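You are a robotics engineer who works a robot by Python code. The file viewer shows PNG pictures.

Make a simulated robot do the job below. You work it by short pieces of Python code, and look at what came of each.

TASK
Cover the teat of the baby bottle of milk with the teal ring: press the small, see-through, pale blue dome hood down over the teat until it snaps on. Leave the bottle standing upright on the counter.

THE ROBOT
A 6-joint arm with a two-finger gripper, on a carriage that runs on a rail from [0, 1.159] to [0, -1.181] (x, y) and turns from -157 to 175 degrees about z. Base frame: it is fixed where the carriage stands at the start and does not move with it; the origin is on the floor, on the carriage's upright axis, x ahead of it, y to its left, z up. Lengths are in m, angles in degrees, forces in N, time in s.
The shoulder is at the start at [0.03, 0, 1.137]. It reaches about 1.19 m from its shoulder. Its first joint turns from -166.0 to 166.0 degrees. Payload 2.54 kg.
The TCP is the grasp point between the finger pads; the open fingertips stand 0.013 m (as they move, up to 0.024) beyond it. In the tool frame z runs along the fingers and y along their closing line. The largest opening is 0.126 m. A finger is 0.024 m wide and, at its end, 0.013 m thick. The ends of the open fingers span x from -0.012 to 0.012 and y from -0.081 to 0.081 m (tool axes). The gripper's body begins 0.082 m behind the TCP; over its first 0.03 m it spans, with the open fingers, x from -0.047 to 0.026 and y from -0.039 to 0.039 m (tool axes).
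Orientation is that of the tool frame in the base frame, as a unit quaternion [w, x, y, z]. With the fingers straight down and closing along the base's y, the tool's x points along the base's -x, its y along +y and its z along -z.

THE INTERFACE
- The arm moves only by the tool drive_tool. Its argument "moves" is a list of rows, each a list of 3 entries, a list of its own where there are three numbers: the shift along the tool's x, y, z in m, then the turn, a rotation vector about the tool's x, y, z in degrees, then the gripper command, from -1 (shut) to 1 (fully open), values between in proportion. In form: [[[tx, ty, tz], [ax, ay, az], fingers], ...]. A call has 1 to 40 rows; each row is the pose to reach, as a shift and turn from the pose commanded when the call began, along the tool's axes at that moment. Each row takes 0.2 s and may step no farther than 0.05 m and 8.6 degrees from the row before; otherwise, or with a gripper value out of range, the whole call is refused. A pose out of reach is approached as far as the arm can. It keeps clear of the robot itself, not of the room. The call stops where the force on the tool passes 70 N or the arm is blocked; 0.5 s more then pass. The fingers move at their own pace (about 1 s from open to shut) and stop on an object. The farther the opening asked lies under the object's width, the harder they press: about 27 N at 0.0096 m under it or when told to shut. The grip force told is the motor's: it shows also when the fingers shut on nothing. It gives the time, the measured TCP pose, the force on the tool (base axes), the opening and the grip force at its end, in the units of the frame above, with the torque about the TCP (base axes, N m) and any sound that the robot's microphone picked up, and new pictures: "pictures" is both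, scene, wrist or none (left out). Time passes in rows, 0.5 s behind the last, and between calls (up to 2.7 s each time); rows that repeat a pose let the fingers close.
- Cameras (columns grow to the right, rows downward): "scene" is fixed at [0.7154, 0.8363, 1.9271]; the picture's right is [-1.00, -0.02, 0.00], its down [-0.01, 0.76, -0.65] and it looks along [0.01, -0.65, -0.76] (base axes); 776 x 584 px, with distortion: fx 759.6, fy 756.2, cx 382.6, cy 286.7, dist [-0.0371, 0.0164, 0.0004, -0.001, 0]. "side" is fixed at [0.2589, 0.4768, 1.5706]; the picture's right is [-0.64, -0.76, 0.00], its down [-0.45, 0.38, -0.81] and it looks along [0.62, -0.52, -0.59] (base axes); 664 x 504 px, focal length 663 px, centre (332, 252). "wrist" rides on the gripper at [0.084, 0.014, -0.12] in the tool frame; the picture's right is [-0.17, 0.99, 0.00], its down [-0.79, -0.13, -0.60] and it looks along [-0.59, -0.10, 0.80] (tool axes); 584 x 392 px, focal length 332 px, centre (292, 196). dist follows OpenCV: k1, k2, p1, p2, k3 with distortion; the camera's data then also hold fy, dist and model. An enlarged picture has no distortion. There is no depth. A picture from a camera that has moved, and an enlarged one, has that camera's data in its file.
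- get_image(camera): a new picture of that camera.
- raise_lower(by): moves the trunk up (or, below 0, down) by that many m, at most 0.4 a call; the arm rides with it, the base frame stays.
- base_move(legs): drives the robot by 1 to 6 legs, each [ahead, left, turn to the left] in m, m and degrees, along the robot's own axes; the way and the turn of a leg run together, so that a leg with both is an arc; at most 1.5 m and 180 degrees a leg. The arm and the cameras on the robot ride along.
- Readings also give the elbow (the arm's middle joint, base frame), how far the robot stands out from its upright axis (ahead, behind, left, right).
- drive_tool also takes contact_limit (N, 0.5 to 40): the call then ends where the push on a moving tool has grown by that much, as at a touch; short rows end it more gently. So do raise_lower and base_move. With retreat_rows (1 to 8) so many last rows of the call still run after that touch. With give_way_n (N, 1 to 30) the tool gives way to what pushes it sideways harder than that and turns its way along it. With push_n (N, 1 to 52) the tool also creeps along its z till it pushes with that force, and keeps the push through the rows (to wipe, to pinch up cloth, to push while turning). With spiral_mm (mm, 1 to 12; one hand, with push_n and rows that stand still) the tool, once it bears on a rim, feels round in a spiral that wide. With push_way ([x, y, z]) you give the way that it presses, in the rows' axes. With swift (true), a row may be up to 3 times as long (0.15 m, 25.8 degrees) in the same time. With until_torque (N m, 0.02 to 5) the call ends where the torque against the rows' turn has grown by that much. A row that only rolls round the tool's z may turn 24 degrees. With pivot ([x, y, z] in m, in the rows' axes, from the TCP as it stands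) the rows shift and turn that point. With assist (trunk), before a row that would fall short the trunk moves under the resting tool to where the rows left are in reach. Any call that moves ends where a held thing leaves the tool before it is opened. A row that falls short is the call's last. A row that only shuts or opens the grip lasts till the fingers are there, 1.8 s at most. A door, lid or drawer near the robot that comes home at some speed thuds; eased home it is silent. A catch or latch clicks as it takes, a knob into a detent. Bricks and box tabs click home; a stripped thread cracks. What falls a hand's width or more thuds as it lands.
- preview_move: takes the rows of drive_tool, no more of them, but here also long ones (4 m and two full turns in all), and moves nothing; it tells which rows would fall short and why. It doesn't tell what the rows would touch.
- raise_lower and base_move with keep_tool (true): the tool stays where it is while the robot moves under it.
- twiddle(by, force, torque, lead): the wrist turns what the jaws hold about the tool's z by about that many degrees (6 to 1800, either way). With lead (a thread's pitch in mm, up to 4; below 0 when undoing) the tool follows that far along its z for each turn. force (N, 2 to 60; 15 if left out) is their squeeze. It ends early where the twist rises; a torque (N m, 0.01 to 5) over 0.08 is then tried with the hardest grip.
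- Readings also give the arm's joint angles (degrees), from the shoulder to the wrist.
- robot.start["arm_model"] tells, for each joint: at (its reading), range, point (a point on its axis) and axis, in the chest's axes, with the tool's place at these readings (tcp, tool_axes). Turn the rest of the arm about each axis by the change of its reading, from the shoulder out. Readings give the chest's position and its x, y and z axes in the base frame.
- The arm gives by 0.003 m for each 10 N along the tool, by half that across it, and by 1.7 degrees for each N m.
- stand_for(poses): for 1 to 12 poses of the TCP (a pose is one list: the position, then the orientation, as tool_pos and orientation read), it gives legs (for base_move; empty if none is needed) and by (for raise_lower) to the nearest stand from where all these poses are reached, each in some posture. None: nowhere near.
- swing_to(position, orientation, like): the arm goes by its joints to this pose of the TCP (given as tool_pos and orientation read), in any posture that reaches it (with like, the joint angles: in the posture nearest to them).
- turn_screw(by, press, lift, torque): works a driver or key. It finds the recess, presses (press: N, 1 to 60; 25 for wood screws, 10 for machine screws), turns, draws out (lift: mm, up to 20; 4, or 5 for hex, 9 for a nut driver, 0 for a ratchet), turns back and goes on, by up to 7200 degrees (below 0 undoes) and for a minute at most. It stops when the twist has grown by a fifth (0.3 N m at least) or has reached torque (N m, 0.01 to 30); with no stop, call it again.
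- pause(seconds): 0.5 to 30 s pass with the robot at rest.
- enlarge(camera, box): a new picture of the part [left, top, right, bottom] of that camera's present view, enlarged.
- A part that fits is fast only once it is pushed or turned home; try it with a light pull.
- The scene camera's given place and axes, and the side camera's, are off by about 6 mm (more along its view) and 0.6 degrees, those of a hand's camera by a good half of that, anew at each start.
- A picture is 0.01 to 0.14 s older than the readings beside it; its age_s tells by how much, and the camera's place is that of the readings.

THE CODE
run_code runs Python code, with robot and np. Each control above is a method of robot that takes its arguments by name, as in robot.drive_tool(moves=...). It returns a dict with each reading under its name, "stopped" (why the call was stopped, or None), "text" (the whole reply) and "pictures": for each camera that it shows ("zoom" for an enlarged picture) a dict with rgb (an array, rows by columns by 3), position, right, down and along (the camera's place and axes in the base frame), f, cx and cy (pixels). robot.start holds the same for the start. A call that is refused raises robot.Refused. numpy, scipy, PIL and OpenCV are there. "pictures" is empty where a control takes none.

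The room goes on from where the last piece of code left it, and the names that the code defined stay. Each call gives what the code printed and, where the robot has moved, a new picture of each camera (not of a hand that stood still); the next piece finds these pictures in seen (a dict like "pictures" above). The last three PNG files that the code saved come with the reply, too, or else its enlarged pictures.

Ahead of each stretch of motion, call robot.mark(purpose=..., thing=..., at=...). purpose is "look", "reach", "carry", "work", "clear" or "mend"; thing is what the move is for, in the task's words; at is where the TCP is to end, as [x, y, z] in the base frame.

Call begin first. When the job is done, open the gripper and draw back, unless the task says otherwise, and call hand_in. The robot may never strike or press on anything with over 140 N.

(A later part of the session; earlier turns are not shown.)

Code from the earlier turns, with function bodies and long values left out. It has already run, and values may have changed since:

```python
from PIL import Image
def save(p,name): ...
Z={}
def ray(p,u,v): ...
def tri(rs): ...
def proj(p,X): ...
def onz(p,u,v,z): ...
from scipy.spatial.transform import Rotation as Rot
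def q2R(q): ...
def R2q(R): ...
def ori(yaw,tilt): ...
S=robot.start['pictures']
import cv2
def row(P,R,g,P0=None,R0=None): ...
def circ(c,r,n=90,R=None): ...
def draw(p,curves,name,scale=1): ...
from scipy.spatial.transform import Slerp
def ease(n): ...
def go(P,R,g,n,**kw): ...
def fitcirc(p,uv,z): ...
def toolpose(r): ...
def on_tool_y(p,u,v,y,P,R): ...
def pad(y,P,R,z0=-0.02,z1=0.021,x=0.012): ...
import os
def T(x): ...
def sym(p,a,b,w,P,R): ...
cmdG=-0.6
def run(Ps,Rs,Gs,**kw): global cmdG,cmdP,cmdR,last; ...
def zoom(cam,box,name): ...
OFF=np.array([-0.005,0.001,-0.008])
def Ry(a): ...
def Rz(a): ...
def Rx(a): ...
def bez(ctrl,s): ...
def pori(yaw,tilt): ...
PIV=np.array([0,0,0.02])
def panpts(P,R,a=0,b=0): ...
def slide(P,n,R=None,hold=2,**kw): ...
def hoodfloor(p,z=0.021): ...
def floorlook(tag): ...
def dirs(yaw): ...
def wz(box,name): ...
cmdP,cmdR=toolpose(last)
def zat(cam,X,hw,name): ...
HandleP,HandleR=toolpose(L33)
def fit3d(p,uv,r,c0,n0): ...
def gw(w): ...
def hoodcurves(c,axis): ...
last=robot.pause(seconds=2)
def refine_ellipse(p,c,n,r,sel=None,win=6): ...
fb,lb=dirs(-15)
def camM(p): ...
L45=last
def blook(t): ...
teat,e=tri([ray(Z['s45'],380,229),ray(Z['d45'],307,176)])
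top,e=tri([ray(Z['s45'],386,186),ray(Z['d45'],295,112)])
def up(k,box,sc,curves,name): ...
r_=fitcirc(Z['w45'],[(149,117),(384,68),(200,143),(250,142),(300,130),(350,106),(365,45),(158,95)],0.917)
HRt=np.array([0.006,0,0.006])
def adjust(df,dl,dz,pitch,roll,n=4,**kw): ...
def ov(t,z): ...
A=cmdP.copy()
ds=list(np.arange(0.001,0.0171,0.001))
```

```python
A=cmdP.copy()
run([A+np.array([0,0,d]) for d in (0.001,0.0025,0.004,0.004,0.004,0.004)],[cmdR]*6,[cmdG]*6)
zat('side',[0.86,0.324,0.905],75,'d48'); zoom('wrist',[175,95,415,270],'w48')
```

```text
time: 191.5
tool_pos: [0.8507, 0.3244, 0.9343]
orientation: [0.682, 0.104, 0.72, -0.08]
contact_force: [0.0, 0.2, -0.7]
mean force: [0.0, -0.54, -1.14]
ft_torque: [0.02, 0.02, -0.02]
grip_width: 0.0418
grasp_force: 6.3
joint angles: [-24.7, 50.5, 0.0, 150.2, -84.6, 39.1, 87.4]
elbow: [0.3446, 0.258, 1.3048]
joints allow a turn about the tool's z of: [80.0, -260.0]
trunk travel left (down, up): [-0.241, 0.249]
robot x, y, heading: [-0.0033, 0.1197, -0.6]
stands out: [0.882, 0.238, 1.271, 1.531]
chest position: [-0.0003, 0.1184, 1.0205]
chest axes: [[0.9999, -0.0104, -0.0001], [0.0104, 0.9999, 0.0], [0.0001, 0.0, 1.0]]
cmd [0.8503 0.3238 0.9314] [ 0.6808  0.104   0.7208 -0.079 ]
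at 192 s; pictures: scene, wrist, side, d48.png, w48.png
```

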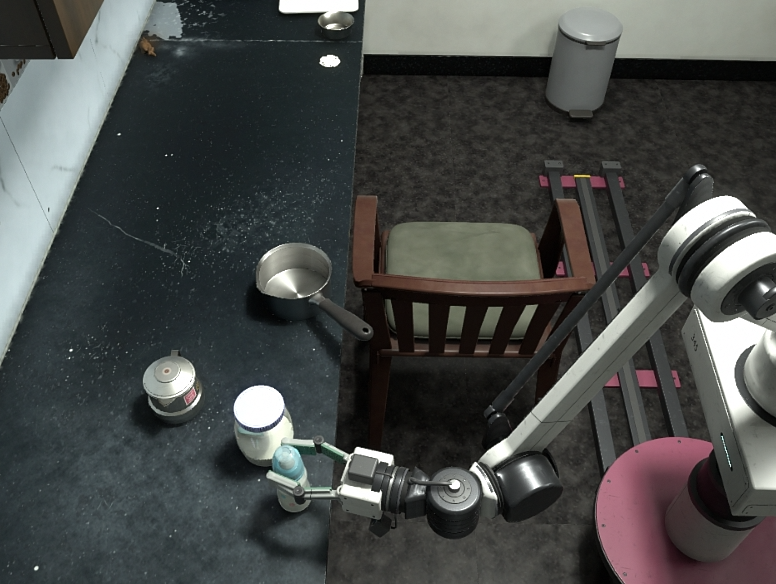

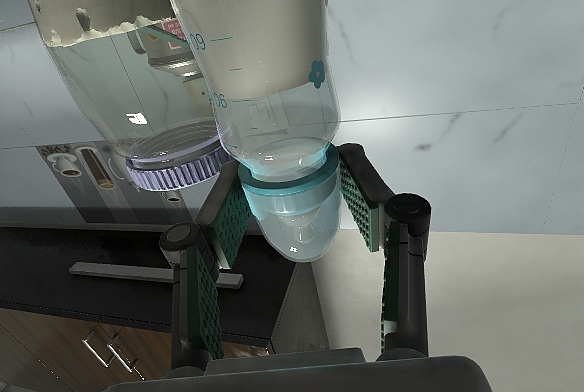

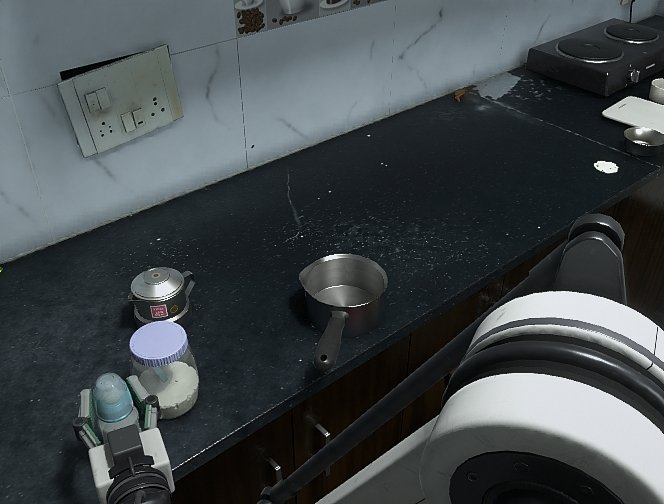

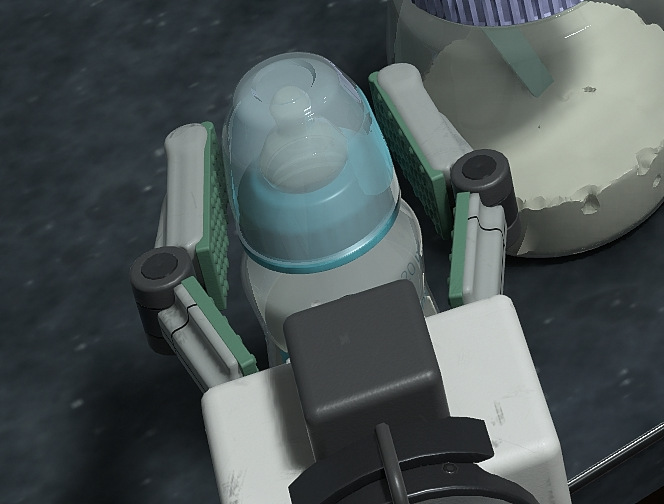

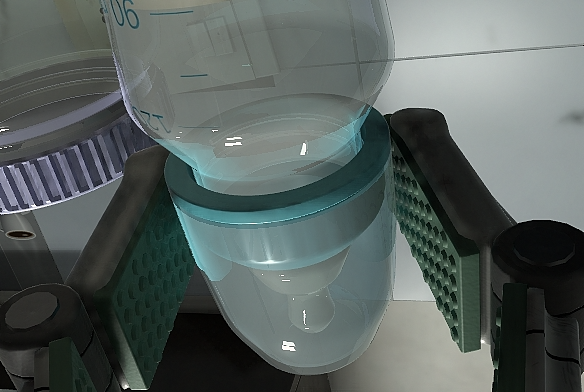

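```python
A=cmdP.copy(); ds=[0.0015,0.003,0.0045,0.006,0.007,0.008,0.009,0.010,0.011,0.011,0.011]
run([A-np.array([0,0,d]) for d in ds],[cmdR]*len(ds),[cmdG]*len(ds),contact_limit=4.5)
zoom('scene',[240,440,340,525],'s49'); zoom('wrist',[175,95,415,270],'w49')
```

```text
time: 193.3
tool_pos: [0.849, 0.3245, 0.9293]
orientation: [0.681, 0.104, 0.72, -0.079]
contact_force: [-0.4, 0.8, 0.0]
ft_torque: [-0.02, -0.02, -0.01]
grip_width: 0.0418
grasp_force: 6.2
joint angles: [-24.8, 51.1, 0.0, 150.8, -84.7, 39.1, 87.4]
elbow: [0.3459, 0.2621, 1.301]
joints allow a turn about the tool's z of: [80.0, -260.0]
trunk travel left (down, up): [-0.241, 0.249]
robot x, y, heading: [-0.0033, 0.1196, -0.6]
stands out: [0.88, 0.237, 1.271, 1.531]
chest position: [-0.0004, 0.1184, 1.0205]
chest axes: [[0.9999, -0.0105, 0.0], [0.0105, 0.9999, 0.0], [0.0, 0.0, 1.0]]
stopped in row 7: the force on the tool changed by as much as was asked; the commanded pose now lies on the row's line, as far along as the tool got
cmd [0.849  0.3245 0.9293] [ 0.6813  0.104   0.7203 -0.079 ]
at 193 s; pictures: scene, wrist, side, s49.png, w49.png
```

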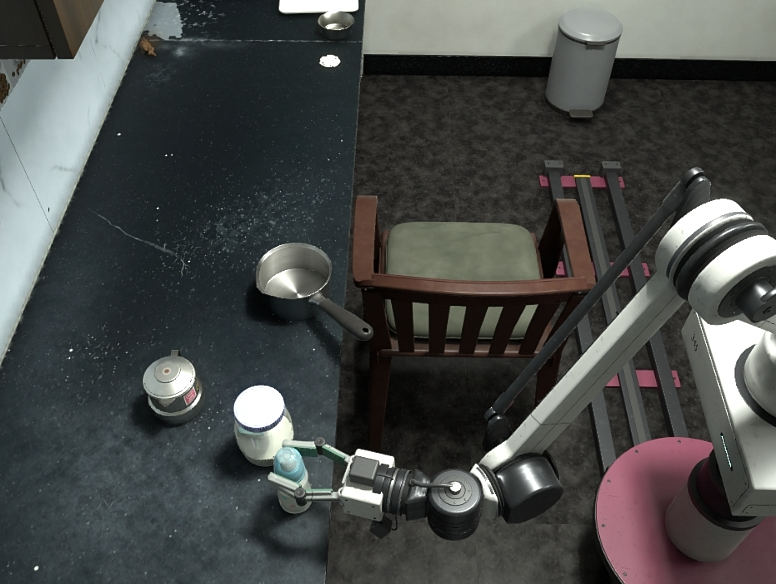

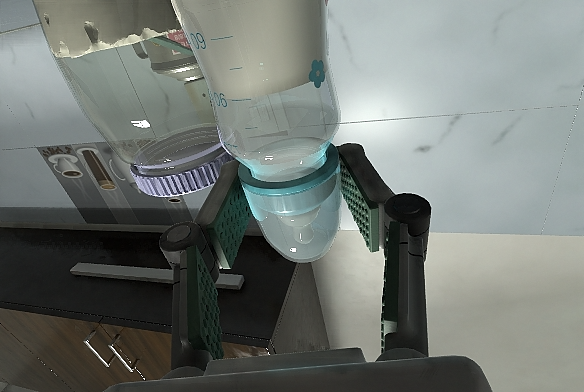

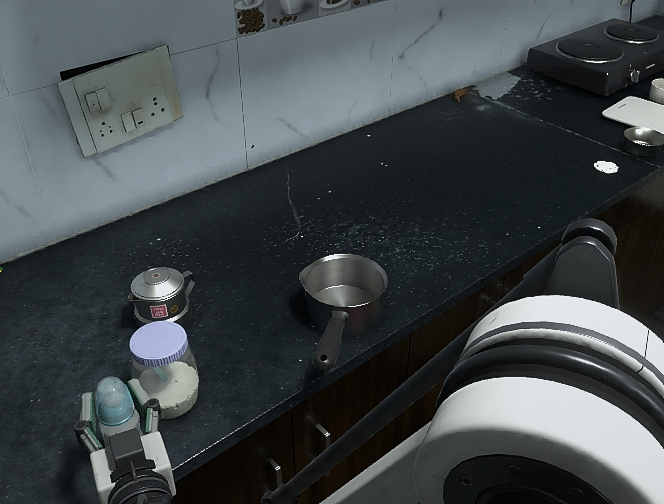

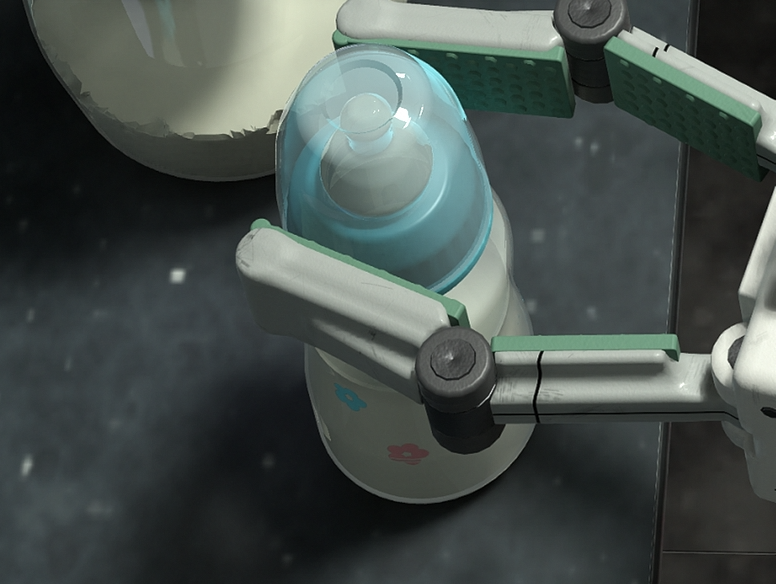

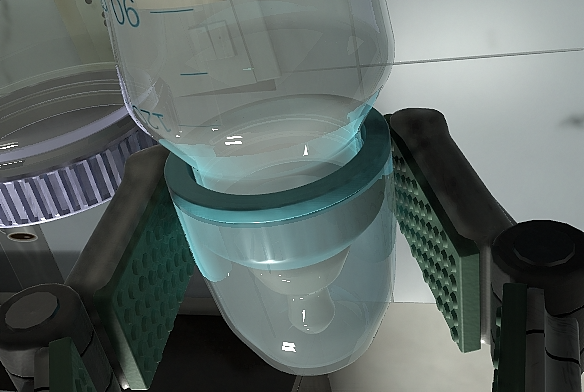

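```python
zoom('scene',[245,230,395,343],'s50'); zoom('side',[270,245,436,371],'d50')
he2,e=tri([ray(S['scene'],370,334.5),ray(S['side'],323.5,365)]); print('handle end',he2,e)
pcx_=np.array([0.8932,-0.0864,0.8998]); yaw2=np.degrees(np.arctan2(*(pcx_-he2)[[1,0]])); print(yaw2)
print('old pinch',HandleP+HandleR.apply(PIV))
Rh=pori(yaw2,74); G2=HandleP+HandleR.apply(PIV)-Rh.apply([0,0,0.02-0.005]); print(G2,he2+OFF+Rh.apply([0,0,0.036]))
A=cmdP.copy()
Ps=[A]*3+[A-fb*x+np.array([0,0,0.1*x]) for x in (0.003,0.012,0.028,0.048,0.068)]
Gs=[gw(w) for w in (0.047,0.056,0.064)]+[gw(0.066)]*5
robot.mark(purpose='clear',thing='baby bottle with the hood on',at=Ps[-1].round(4).tolist())
run(Ps,[cmdR]*8,Gs)
pre=G2-Rh.apply([0,0,0.08]); s=ease(20); A=cmdP.copy()
Ps=bez([A,A+[-0.06,0.0,0.01],pre+[-0.03,0.05,0.01],pre],s); sl=Slerp([0,1],Rot.concatenate([cmdR,Rh])); Rs=[sl(min(k,1)) for k in s]
pv=robot.preview_move(moves=[row(P,R,-1) for P,R in zip(Ps,Rs)]+[row(G2,Rh,0)])['text'];print(pv,max(np.degrees((a.inv()*b).magnitude()) for a,b in zip(Rs,Rs[1:])))
if 'every row is in reach' in pv:
    robot.mark(purpose='mend',thing='saucepan, to put it back',at=G2.round(4).tolist())
    run(Ps,Rs,[gw(0.066-0.012*k) for k in s]); L51=last
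    zoom('scene',[240,440,340,525],'s51'); zoom('wrist',[120,10,480,252],'w51'); zoom('side',[250,280,420,450],'d51')
```

```text
handle end [0.75012694 0.07628858 0.92560324] [np.float64(0.0019), np.float64(0.0019)]
-48.67066379820158
old pinch [0.7731324  0.04636472 0.90231494]
[0.76361034 0.05719227 0.9064495 ] [0.76797988 0.05130246 0.90768029]
time: 196.2
tool_pos: [0.7847, 0.3412, 0.9349]
orientation: [0.682, 0.103, 0.72, -0.079]
contact_force: [0.1, 0.7, 0.0]
ft_torque: [-0.04, 0.02, -0.02]
grip_width: 0.0667
grasp_force: 0.1
joint angles: [-28.7, 47.2, 0.0, 155.7, -85.1, 43.0, 88.0]
elbow: [0.3192, 0.2744, 1.3265]
joints allow a turn about the tool's z of: [80.0, -260.0]
trunk travel left (down, up): [-0.241, 0.249]
robot x, y, heading: [-0.0033, 0.1196, -0.6]
stands out: [0.817, 0.238, 1.271, 1.531]
chest position: [-0.0005, 0.1183, 1.0205]
chest axes: [[0.9999, -0.0105, 0.0001], [0.0105, 0.9999, 0.0], [-0.0001, 0.0, 1.0]]
cmd [0.7833 0.3421 0.9361] [ 0.6813  0.104   0.7203 -0.079 ]
every row is in reach 7.153017901853005
time: 200.7
tool_pos: [0.715, 0.1139, 0.9258]
orientation: [0.211, -0.28, 0.749, -0.562]
contact_force: [0.2, 0.5, 0.2]
ft_torque: [-0.05, -0.03, 0.0]
grip_width: 0.0551
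grasp_force: 0.1
joint angles: [-17.8, 39.7, 0.0, 154.9, -72.4, 67.2, -6.9]
elbow: [0.302, 0.2039, 1.3654]
joints allow a turn about the tool's z of: [180.0, -160.0]
trunk travel left (down, up): [-0.241, 0.249]
robot x, y, heading: [-0.0033, 0.1197, -0.6]
stands out: [0.746, 0.238, 1.271, 1.531]
chest position: [-0.0004, 0.1184, 1.0205]
chest axes: [[0.9999, -0.0104, 0.0], [0.0104, 0.9999, 0.0], [0.0, 0.0, 1.0]]
cmd [0.7128 0.1149 0.9285] [ 0.2124 -0.2818  0.7473 -0.5631]
at 201 s; pictures: scene, wrist, side, s51.png, w51.png, d51.png
```

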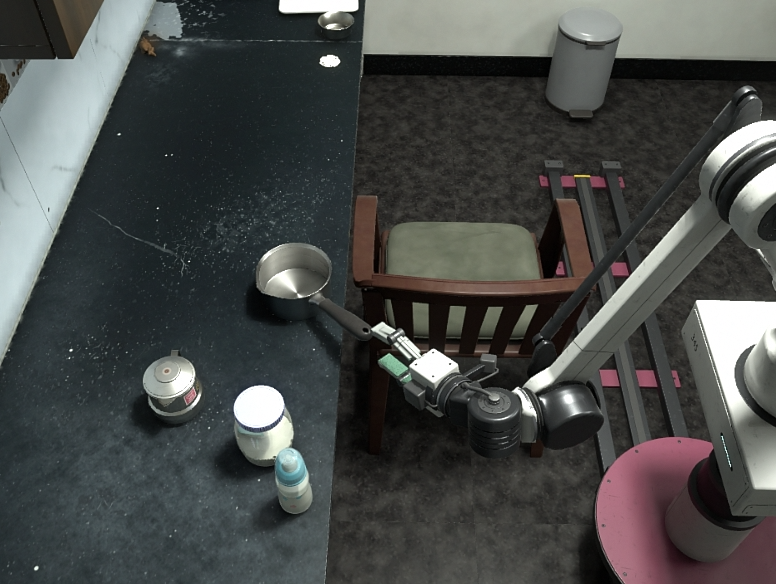

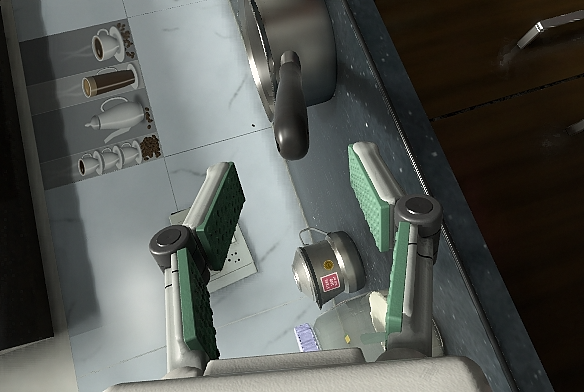

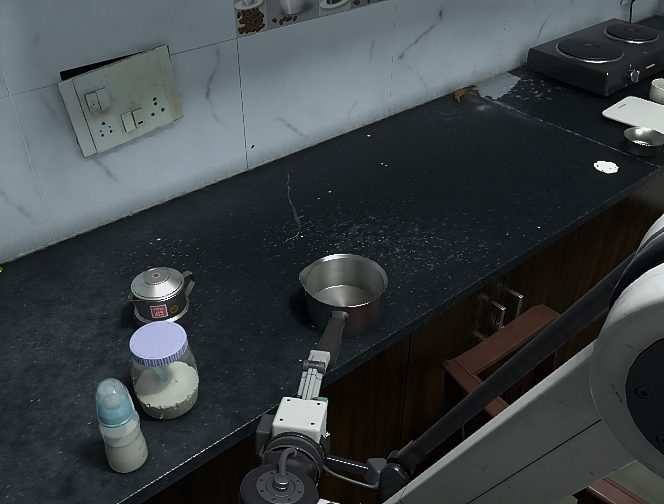

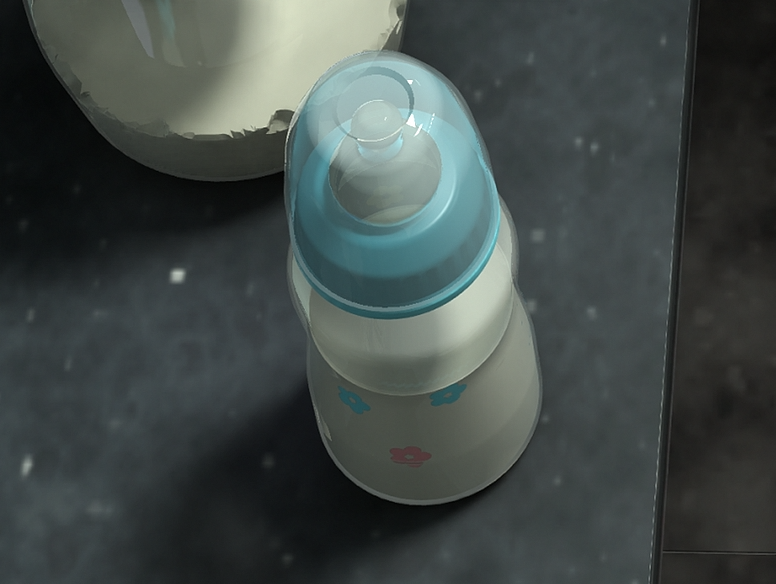

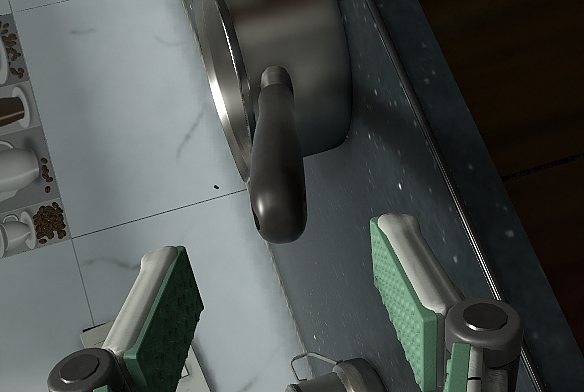

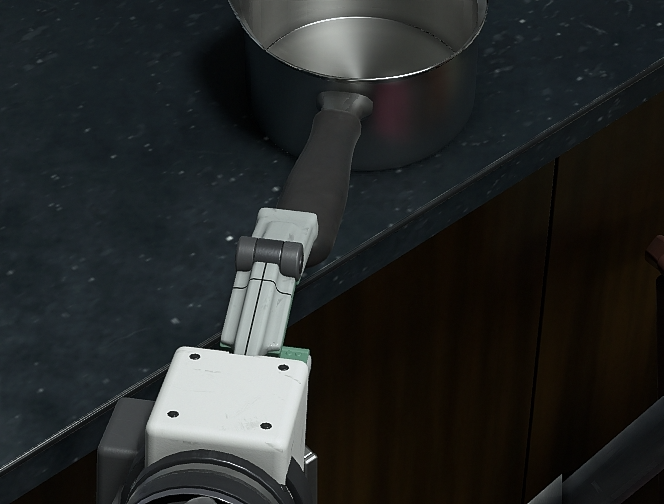

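```python
go(cmdP+cmdR.apply([0.002,-0.001,0.079]),cmdR,gw(0.049),8)
zoom('wrist',[120,40,480,282],'w52'); zoom('side',[250,280,420,450],'d52'); zoom('scene',[290,270,430,376],'s52'); L52=last
```

```text
time: 202.6
tool_pos: [0.7626, 0.055, 0.9056]
orientation: [0.212, -0.281, 0.749, -0.562]
contact_force: [-0.3, -0.4, 0.4]
ft_torque: [0.01, 0.0, 0.0]
grip_width: 0.0488
grasp_force: 0.2
joint angles: [-11.0, 44.3, 0.0, 154.0, -71.3, 60.4, -9.4]
elbow: [0.3372, 0.1728, 1.3443]
joints allow a turn about the tool's z of: [180.0, -160.0]
trunk travel left (down, up): [-0.241, 0.249]
robot x, y, heading: [-0.0033, 0.1197, -0.6]
stands out: [0.795, 0.238, 1.271, 1.531]
chest position: [-0.0004, 0.1183, 1.0205]
chest axes: [[0.9999, -0.0104, 0.0], [0.0104, 0.9999, 0.0], [0.0, 0.0, 1.0]]
cmd [0.7617 0.0564 0.9077] [ 0.2124 -0.2818  0.7473 -0.5631]
at 203 s; pictures: scene, wrist, side, w52.png, d52.png, s52.png
```

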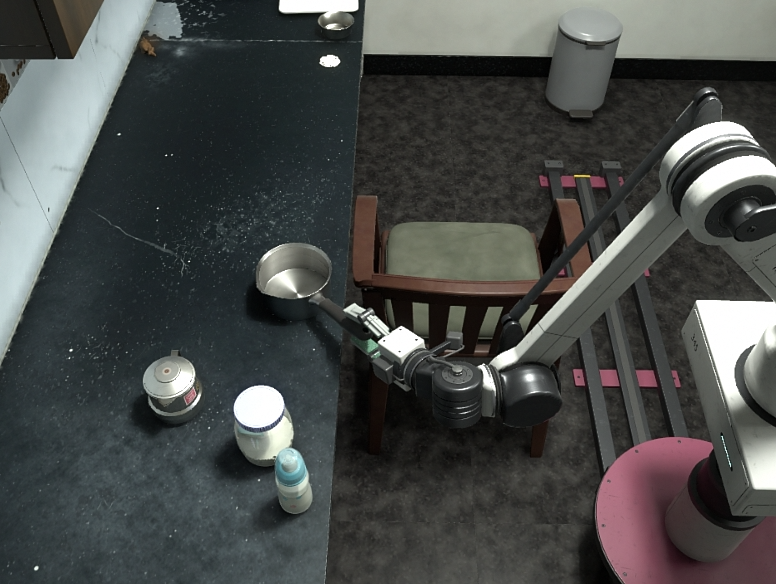

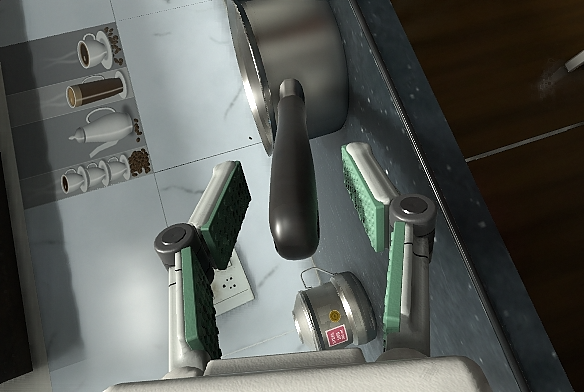

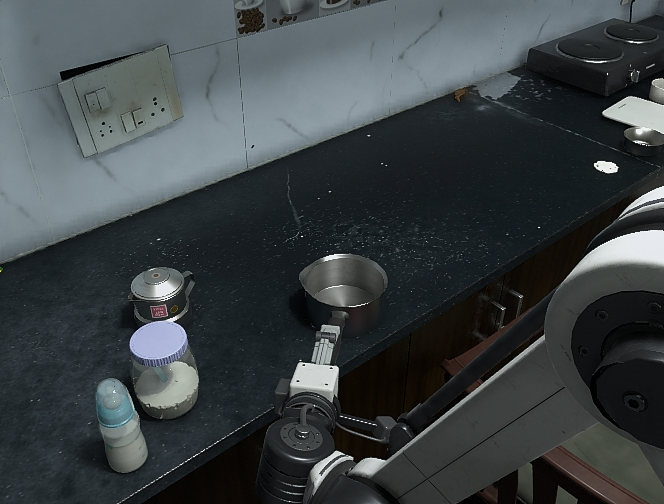

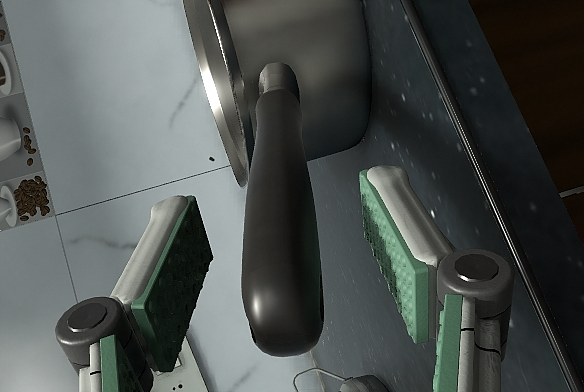

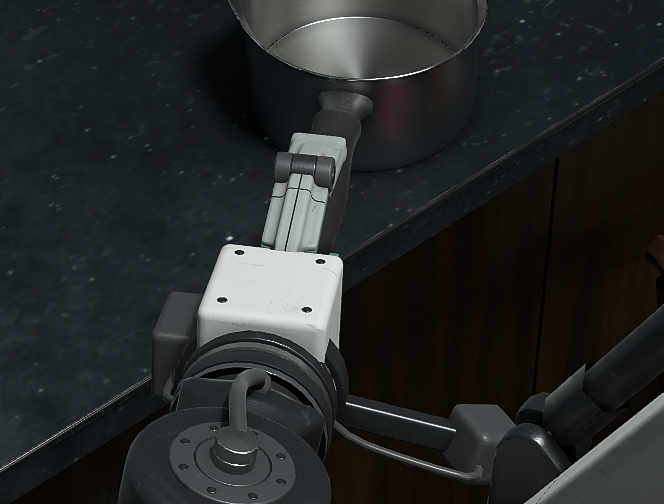

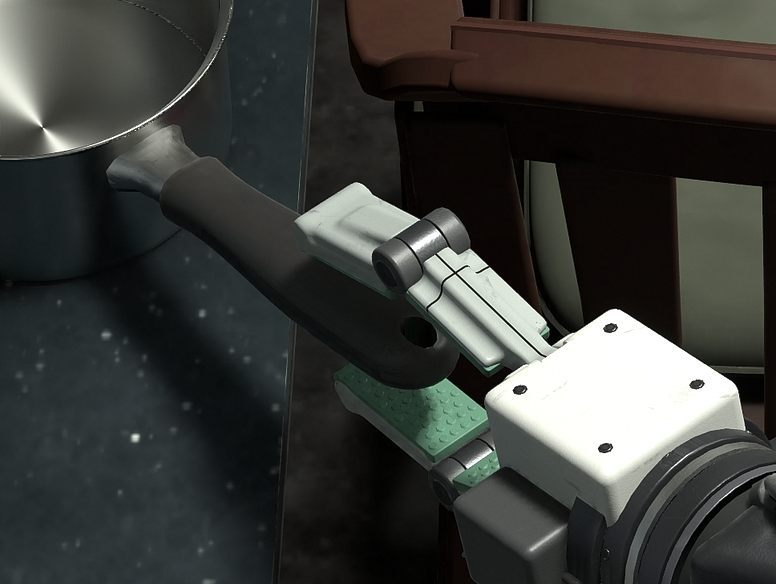

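```python
gs=[-0.36,-0.5,-0.62,-0.72,-0.8,-0.88]
run([cmdP]*6,[cmdR]*6,gs)
if last['grip_width']>0.018:
    robot.mark(purpose='mend',thing='saucepan, back to its place',at=[1.07,-1.081,0.906])
    s=ease(30); A=cmdP.copy(); E=np.array([1.0,-0.04,0.985])
    Ps=bez([A,A+[0,0,0.09],A+[0.05,-0.08,0.09],E],s)
    Rs=[pori(yaw2+(-1.6-yaw2)*np.clip((k-0.15)/0.85,0,1),74+4*min(1,k*6)) for k in s]
    for P,R in list(zip(Ps,Rs))[5::4]:
        X=np.vstack(panpts(P,R)); print(P.round(3),X.min(0).round(3),X.max(0).round(3))
    pv=robot.preview_move(moves=[row(P,R,-1) for P,R in zip(Ps,Rs)])['text'];print(pv)
    if 'every row is in reach' in pv: run(Ps,Rs,[-0.88]*30)
```

```text
time: 205.2
tool_pos: [0.7623, 0.0552, 0.9052]
orientation: [0.214, -0.281, 0.747, -0.563]
contact_force: [-0.1, 0.3, 0.1]
mean force: [0.04, 0.17, 0.44]
ft_torque: [-0.06, -0.05, -0.01]
grip_width: 0.021
grasp_force: 26.4
joint angles: [-11.0, 44.4, 0.0, 154.2, -71.6, 60.4, -9.3]
elbow: [0.3376, 0.1753, 1.343]
joints allow a turn about the tool's z of: [180.0, -160.0]
trunk travel left (down, up): [-0.241, 0.249]
robot x, y, heading: [-0.0033, 0.1197, -0.6]
stands out: [0.792, 0.238, 1.271, 1.531]
chest position: [-0.0005, 0.1184, 1.0206]
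chest axes: [[0.9999, -0.0104, 0.0001], [0.0104, 0.9999, 0.0], [-0.0001, 0.0, 1.0]]
cmd [0.7617 0.0564 0.9077] [ 0.2124 -0.2818  0.7473 -0.5631]
[0.764 0.053 0.937] [ 0.812 -0.155  0.806] [ 0.955 -0.011  0.91 ]
[0.785 0.032 0.973] [ 0.847 -0.164  0.849] [ 0.99  -0.022  0.95 ]
[0.835 0.001 0.989] [ 0.917 -0.168  0.865] [ 1.061 -0.027  0.966]
[ 0.895 -0.021  0.991] [ 0.992 -0.157  0.867] [ 1.137 -0.018  0.968]
[ 0.949 -0.034  0.988] [ 1.055 -0.138  0.864] [1.201e+00 1.000e-03 9.650e-01]
[ 0.987 -0.039  0.986] [ 1.095 -0.122  0.862] [1.241 0.018 0.963]
[ 1.    -0.04   0.985] [ 1.109 -0.115  0.861] [1.255 0.025 0.962]
every row is in reach
time: 212.3
tool_pos: [1.0013, -0.0404, 0.9813]
orientation: [0.438, -0.541, 0.557, -0.453]
contact_force: [-0.4, 0.6, -3.3]
ft_torque: [0.04, 0.55, 0.0]
grip_width: 0.022
grasp_force: 26.7
joint angles: [10.9, 50.7, 0.0, 131.4, 38.2, 15.2, -129.3]
elbow: [0.3661, 0.0501, 1.304]
joints allow a turn about the tool's z of: [300.0, -40.0]
trunk travel left (down, up): [-0.241, 0.249]
robot x, y, heading: [-0.0033, 0.1197, -0.6]
stands out: [1.033, 0.238, 1.271, 1.531]
chest position: [-0.0002, 0.1184, 1.0205]
chest axes: [[0.9999, -0.0104, -0.0003], [0.0104, 0.9999, 0.0], [0.0003, 0.0, 1.0]]
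cmd [ 1.    -0.04   0.985] [ 0.4387 -0.5418  0.5571 -0.4512]
at 212 s; pictures: scene, wrist, side
```

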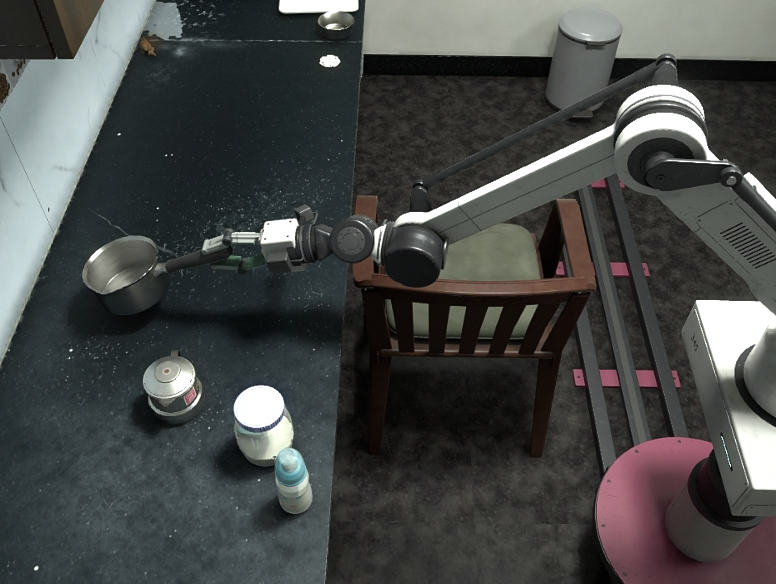

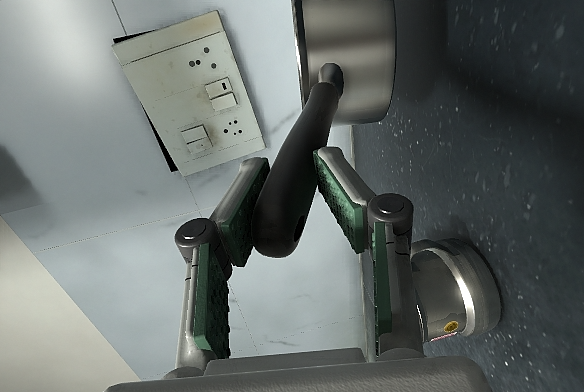

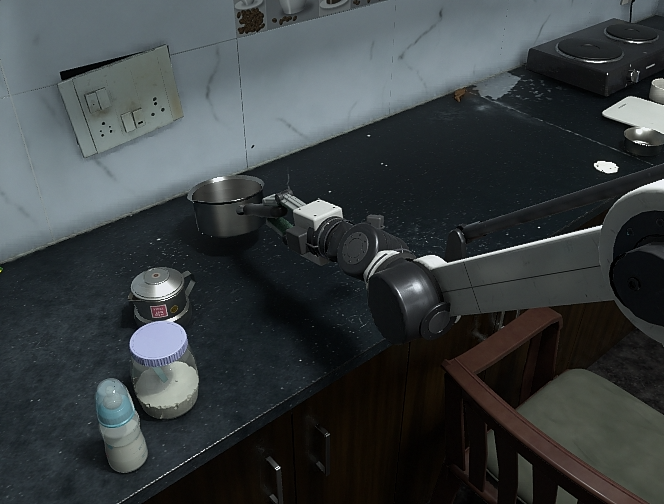

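```python
last=robot.base_move(legs=[[0,-0.97,0]]); print(last['text']); cmdP,cmdR=toolpose(last); L54=last
zoom('side',[490,30,664,162],'d54'); zoom('scene',[160,0,360,100],'s54')
```

```text
time: 217.4
tool_pos: [1.0011, -0.9995, 0.9814]
orientation: [0.439, -0.542, 0.556, -0.451]
contact_force: [1.0, -0.5, -4.5]
ft_torque: [0.01, 0.57, -0.03]
grip_width: 0.022
grasp_force: 25.8
joint angles: [11.1, 50.8, 0.0, 131.3, 40.1, 15.7, -131.2]
elbow: [0.3702, -0.9105, 1.3084]
trunk travel left (down, up): [-0.241, 0.249]
robot x, y, heading: [0.0022, -0.8446, -0.4]
stands out: [1.033, 0.238, 2.232, 0.57]
chest position: [0.0004, -0.8418, 1.0211]
chest axes: [[1.0, -0.0095, -0.0004], [0.0095, 1.0, 0.0], [0.0004, 0.0, 1.0]]
at 217 s; pictures: scene, wrist, side, d54.png, s54.png
```

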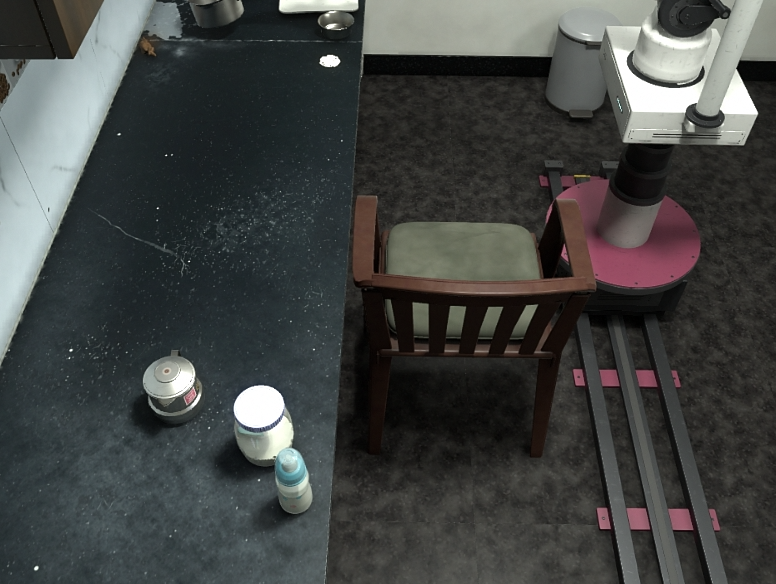

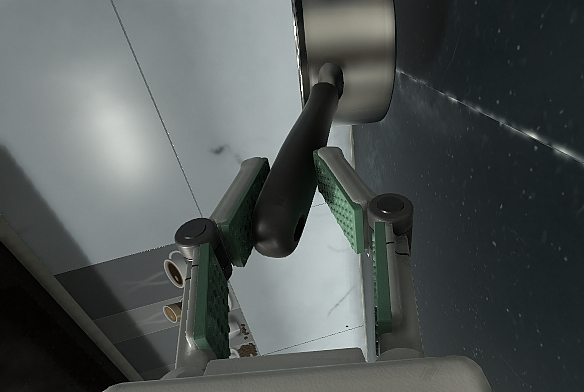

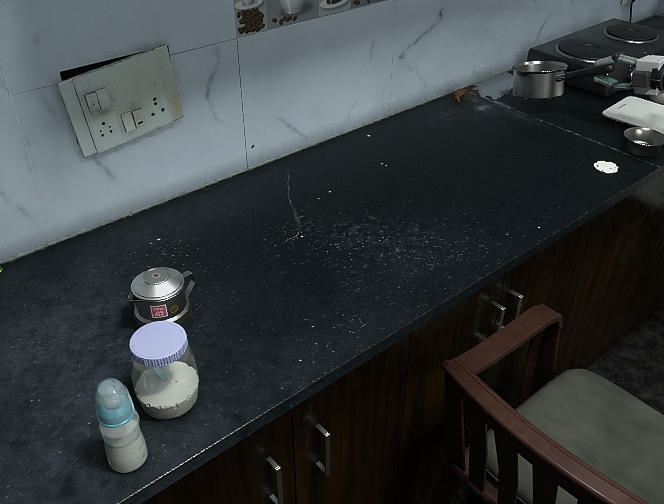

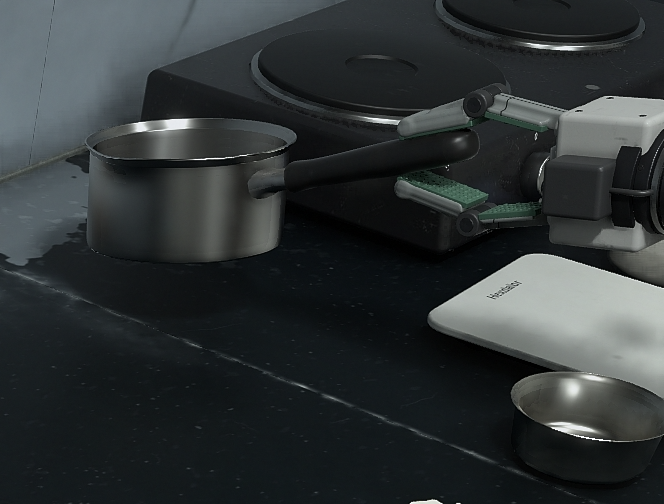

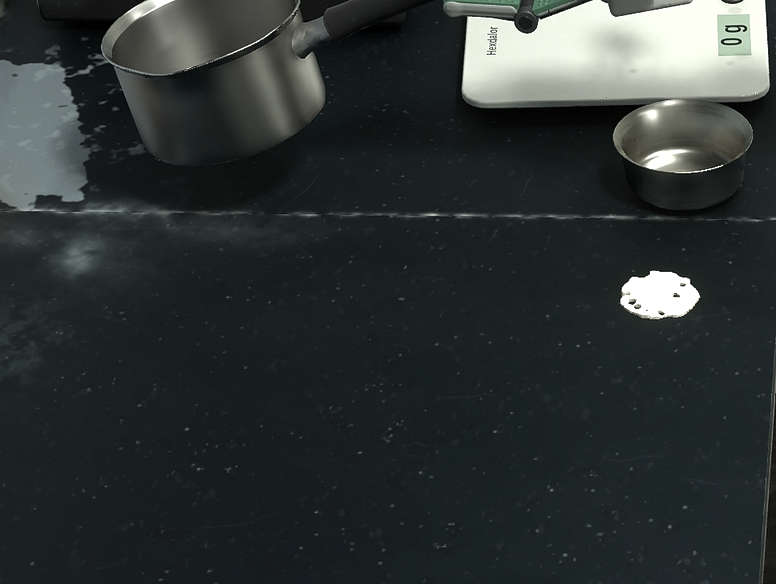

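```python
A=cmdP.copy(); E=np.array([1.060,-1.076,0.946]); s=ease(12); Re=pori(2.5,78.5)
sl=Slerp([0,1],Rot.concatenate([cmdR,Re]))
Ps=bez([A,[1.055,-1.072,0.985],E],s); Rs=[sl(min(k,1)) for k in s]
E2=np.array([1.068,-1.077,0.9065]); s2=ease(12)
Ps2=[E+(E2-E)*k for k in s2]+[E2]*2; Rs2=[pori(2.5,78.5-3*k) for k in s2]+[pori(2.5,75.5)]*2
pv=robot.preview_move(moves=[row(P,R,-1) for P,R in zip(Ps+Ps2,Rs+Rs2)])['text'];print(pv)
if 'every row is in reach' in pv:
    run(Ps,Rs,[cmdG]*12)
    if not last['stopped']: run(Ps2,Rs2,[cmdG]*14,contact_limit=8)
zoom('side',[490,30,664,162],'d55'); zoom('scene',[160,0,360,100],'s55')
```

```text
every row is in reach
time: 220.2
tool_pos: [1.0607, -1.0783, 0.9468]
orientation: [-0.458, 0.56, -0.534, 0.437]
contact_force: [-0.8, -0.3, -4.5]
ft_torque: [-0.03, 0.58, -0.01]
grip_width: 0.022
grasp_force: 26.6
joint angles: [16.6, 62.4, 0.0, 124.6, 59.0, 22.7, -151.1]
elbow: [0.4103, -0.9609, 1.2287]
joints allow a turn about the tool's z of: [320.0, -20.0]
trunk travel left (down, up): [-0.241, 0.249]
robot x, y, heading: [0.0022, -0.8449, -0.5]
stands out: [1.092, 0.237, 2.232, 0.57]
chest position: [0.0002, -0.8422, 1.0211]
chest axes: [[1.0, -0.0096, -0.0003], [0.0096, 1.0, 0.0001], [0.0003, -0.0001, 1.0]]
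cmd [ 1.06  -1.076  0.946] [ 0.457  -0.5594  0.5355 -0.4375]
time: 223.1
tool_pos: [1.0674, -1.078, 0.9088]
orientation: [-0.449, 0.567, -0.54, 0.43]
contact_force: [-2.0, -0.3, 0.1]
mean force: [-1.42, 0.38, 0.54]
ft_torque: [-0.14, -0.17, 0.02]
grip_width: 0.0208
grasp_force: 26.2
joint angles: [16.3, 66.2, 0.0, 125.5, 55.2, 23.3, -147.7]
elbow: [0.4202, -0.9586, 1.2023]
joints allow a turn about the tool's z of: [310.0, -20.0]
trunk travel left (down, up): [-0.241, 0.249]
robot x, y, heading: [0.0022, -0.8449, -0.5]
stands out: [1.1, 0.238, 2.232, 0.57]
chest position: [-0.0001, -0.8421, 1.0212]
chest axes: [[1.0, -0.0096, 0.0001], [0.0096, 1.0, 0.0], [-0.0001, 0.0, 1.0]]
cmd [ 1.068  -1.077   0.9065] [ 0.4422 -0.5712  0.5468 -0.4234]
at 223 s; pictures: scene, wrist, side, d55.png, s55.png
```

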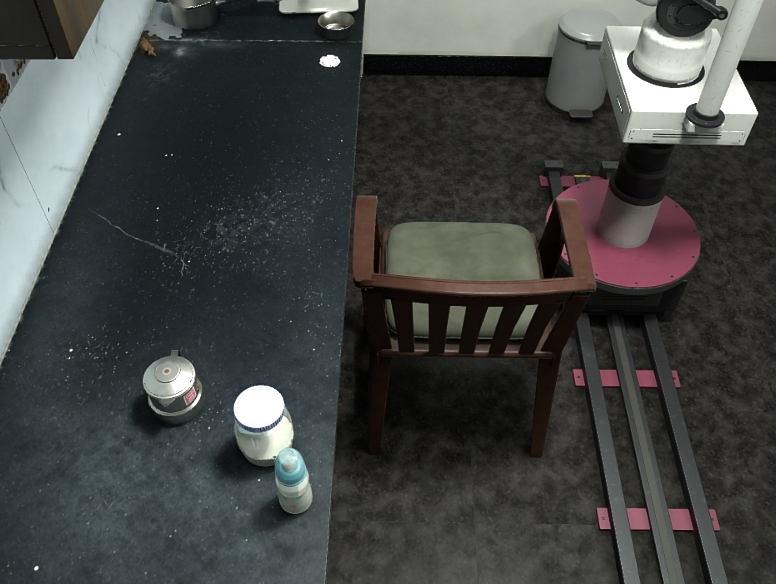

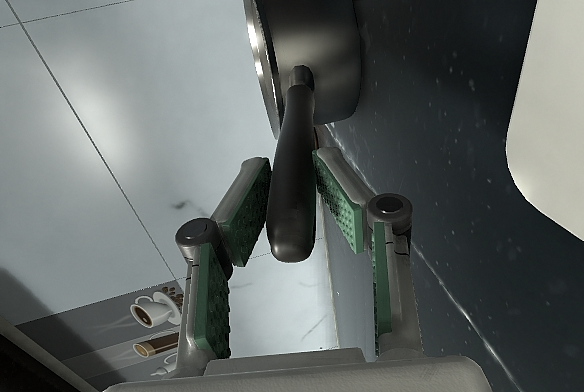

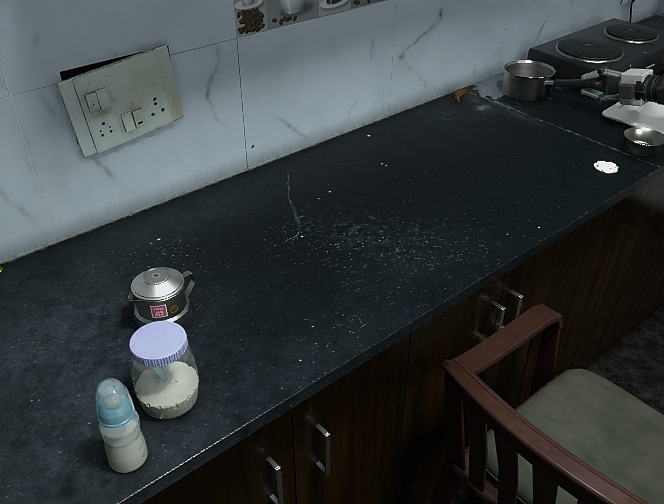

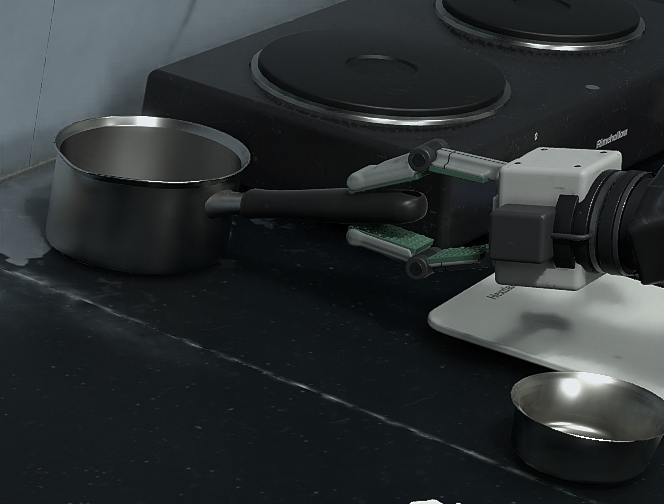

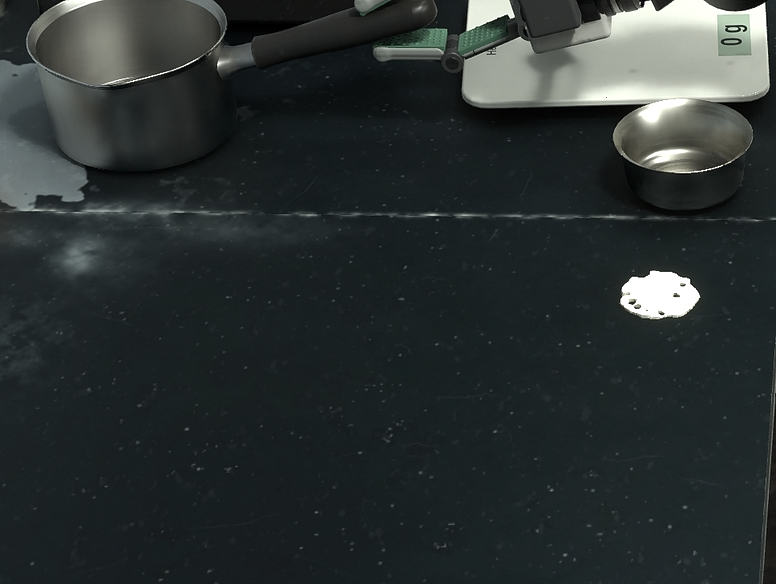

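```python
A=cmdP.copy(); bk=np.array([-0.96,0.02,0.28]); E=np.array([0.93,-1.06,1.03])
robot.mark(purpose='clear',thing='saucepan',at=E.tolist())
s=ease(14); Ps=[A]*3+bez([A,A+bk*0.07,A+bk*0.11,A+bk*0.135,E],s)
Gs=[-0.62,-0.42,gw(0.05)]+[gw(0.05+0.07*np.clip((k-0.55)/0.45,0,1)) for k in s]
run(Ps,[cmdR]*len(Ps),Gs)
zoom('side',[70,365,180,480],'fin_b'); zoom('side',[490,30,664,162],'fin_p')
ims=[]
for cam in ('scene','side'):
    now=robot.get_image(camera=cam)['pictures'][cam]['rgb']; d=np.abs(np.asarray(now).astype(int)-np.asarray(S[cam]['rgb']).astype(int)).clip(0,85)*3
    ims.append(cv2.resize(d.astype(np.uint8),(776,584)))
Image.fromarray(np.hstack(ims)).save('diff.png')
```

```text
time: 227.9
tool_pos: [0.9288, -1.0634, 1.031]
orientation: [-0.443, 0.57, -0.547, 0.423]
contact_force: [0.9, -0.2, 0.1]
ft_torque: [-0.01, 0.0, -0.03]
grip_width: 0.1176
grasp_force: 0.1
joint angles: [18.3, 41.4, 0.0, 130.3, 54.7, 25.7, -147.2]
elbow: [0.3093, -0.9372, 1.3577]
joints allow a turn about the tool's z of: [320.0, -20.0]
trunk travel left (down, up): [-0.241, 0.249]
robot x, y, heading: [0.0022, -0.8449, -0.5]
stands out: [0.965, 0.238, 2.232, 0.57]
chest position: [0.0, -0.8421, 1.0211]
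chest axes: [[1.0, -0.0096, 0.0], [0.0096, 1.0, 0.0001], [0.0, -0.0001, 1.0]]
cmd [ 0.93 -1.06  1.03] [ 0.4422 -0.5712  0.5468 -0.4234]
at 228 s; pictures: scene, wrist, side, fin_b.png, fin_p.png, diff.png
```

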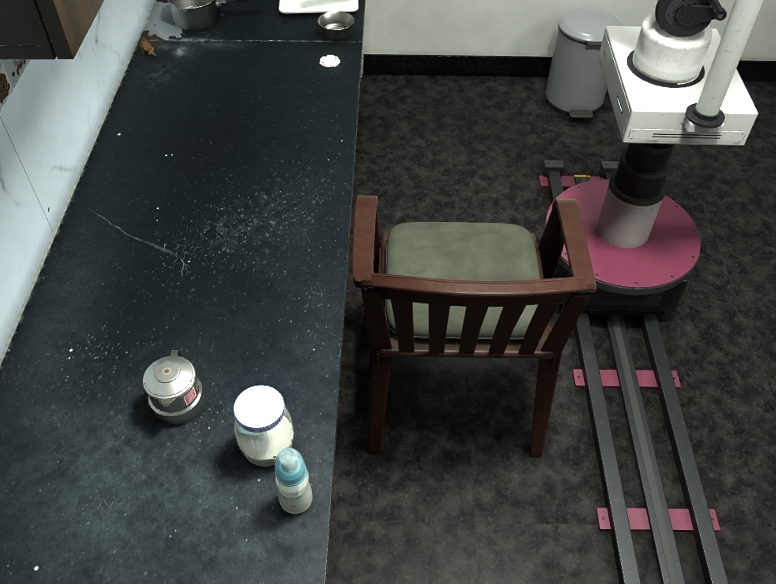

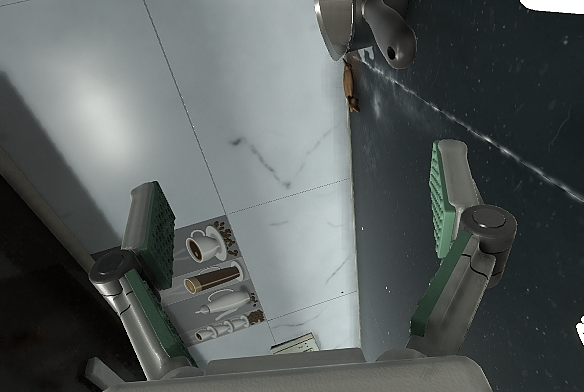

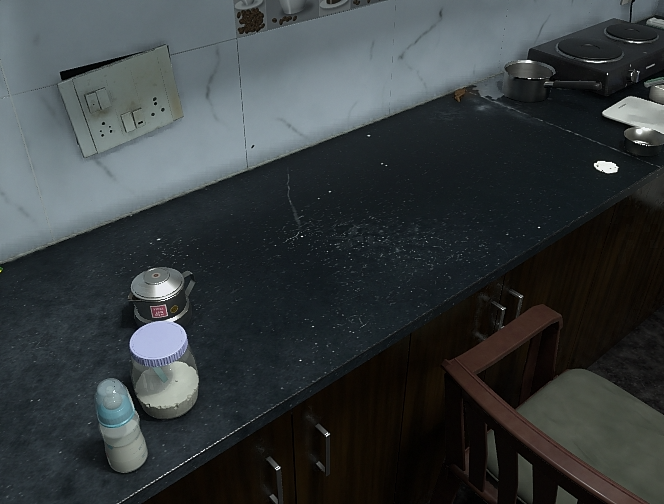

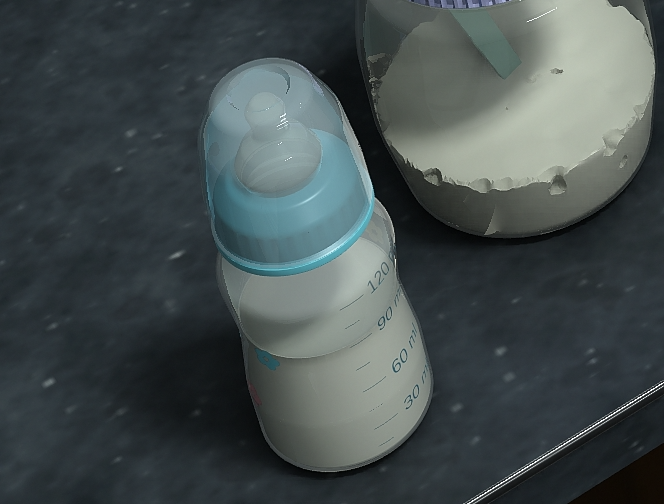

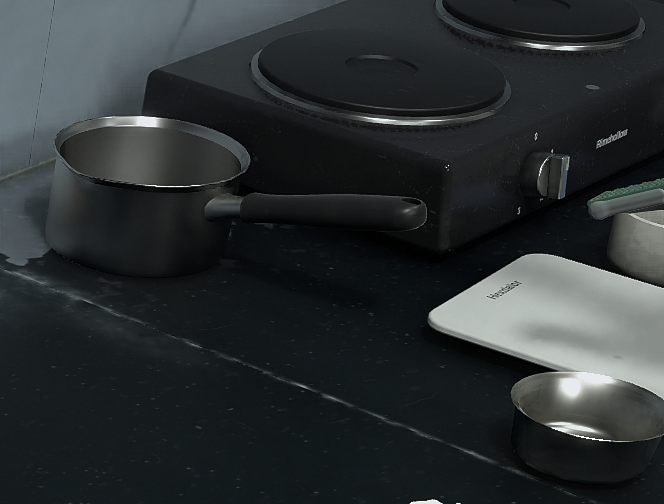

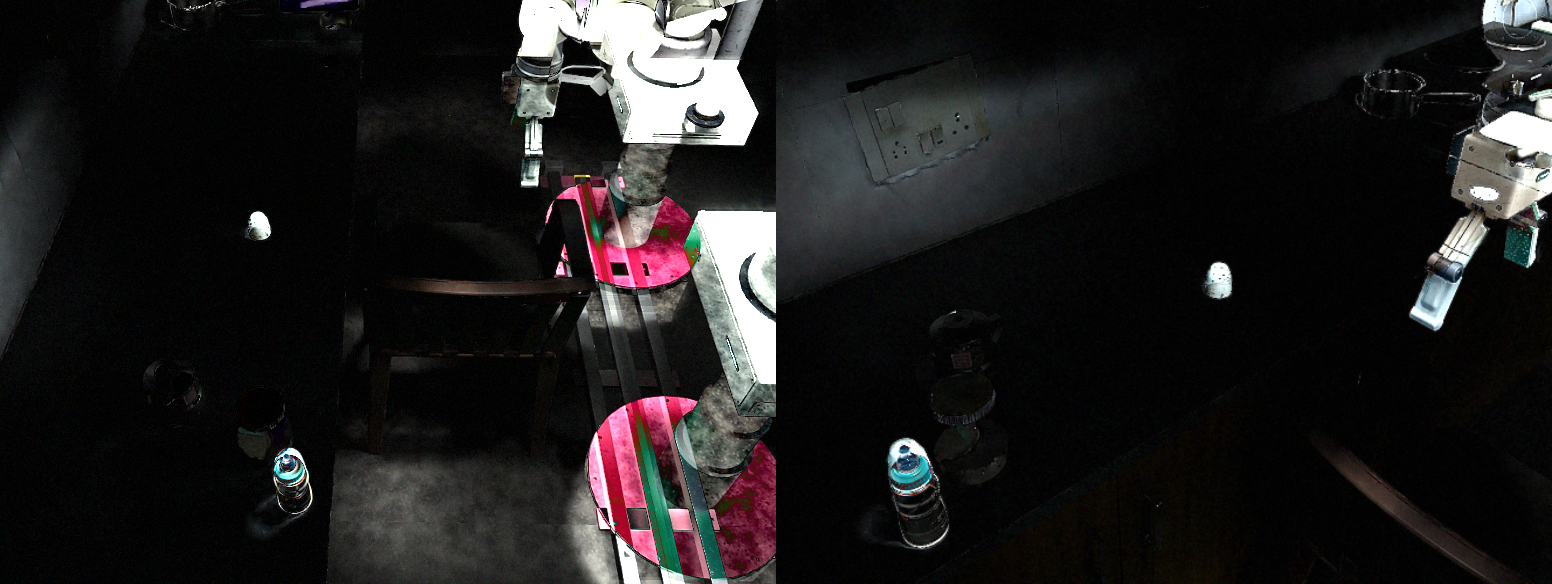

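Request:
hand_in()

```text
Handed in.
```

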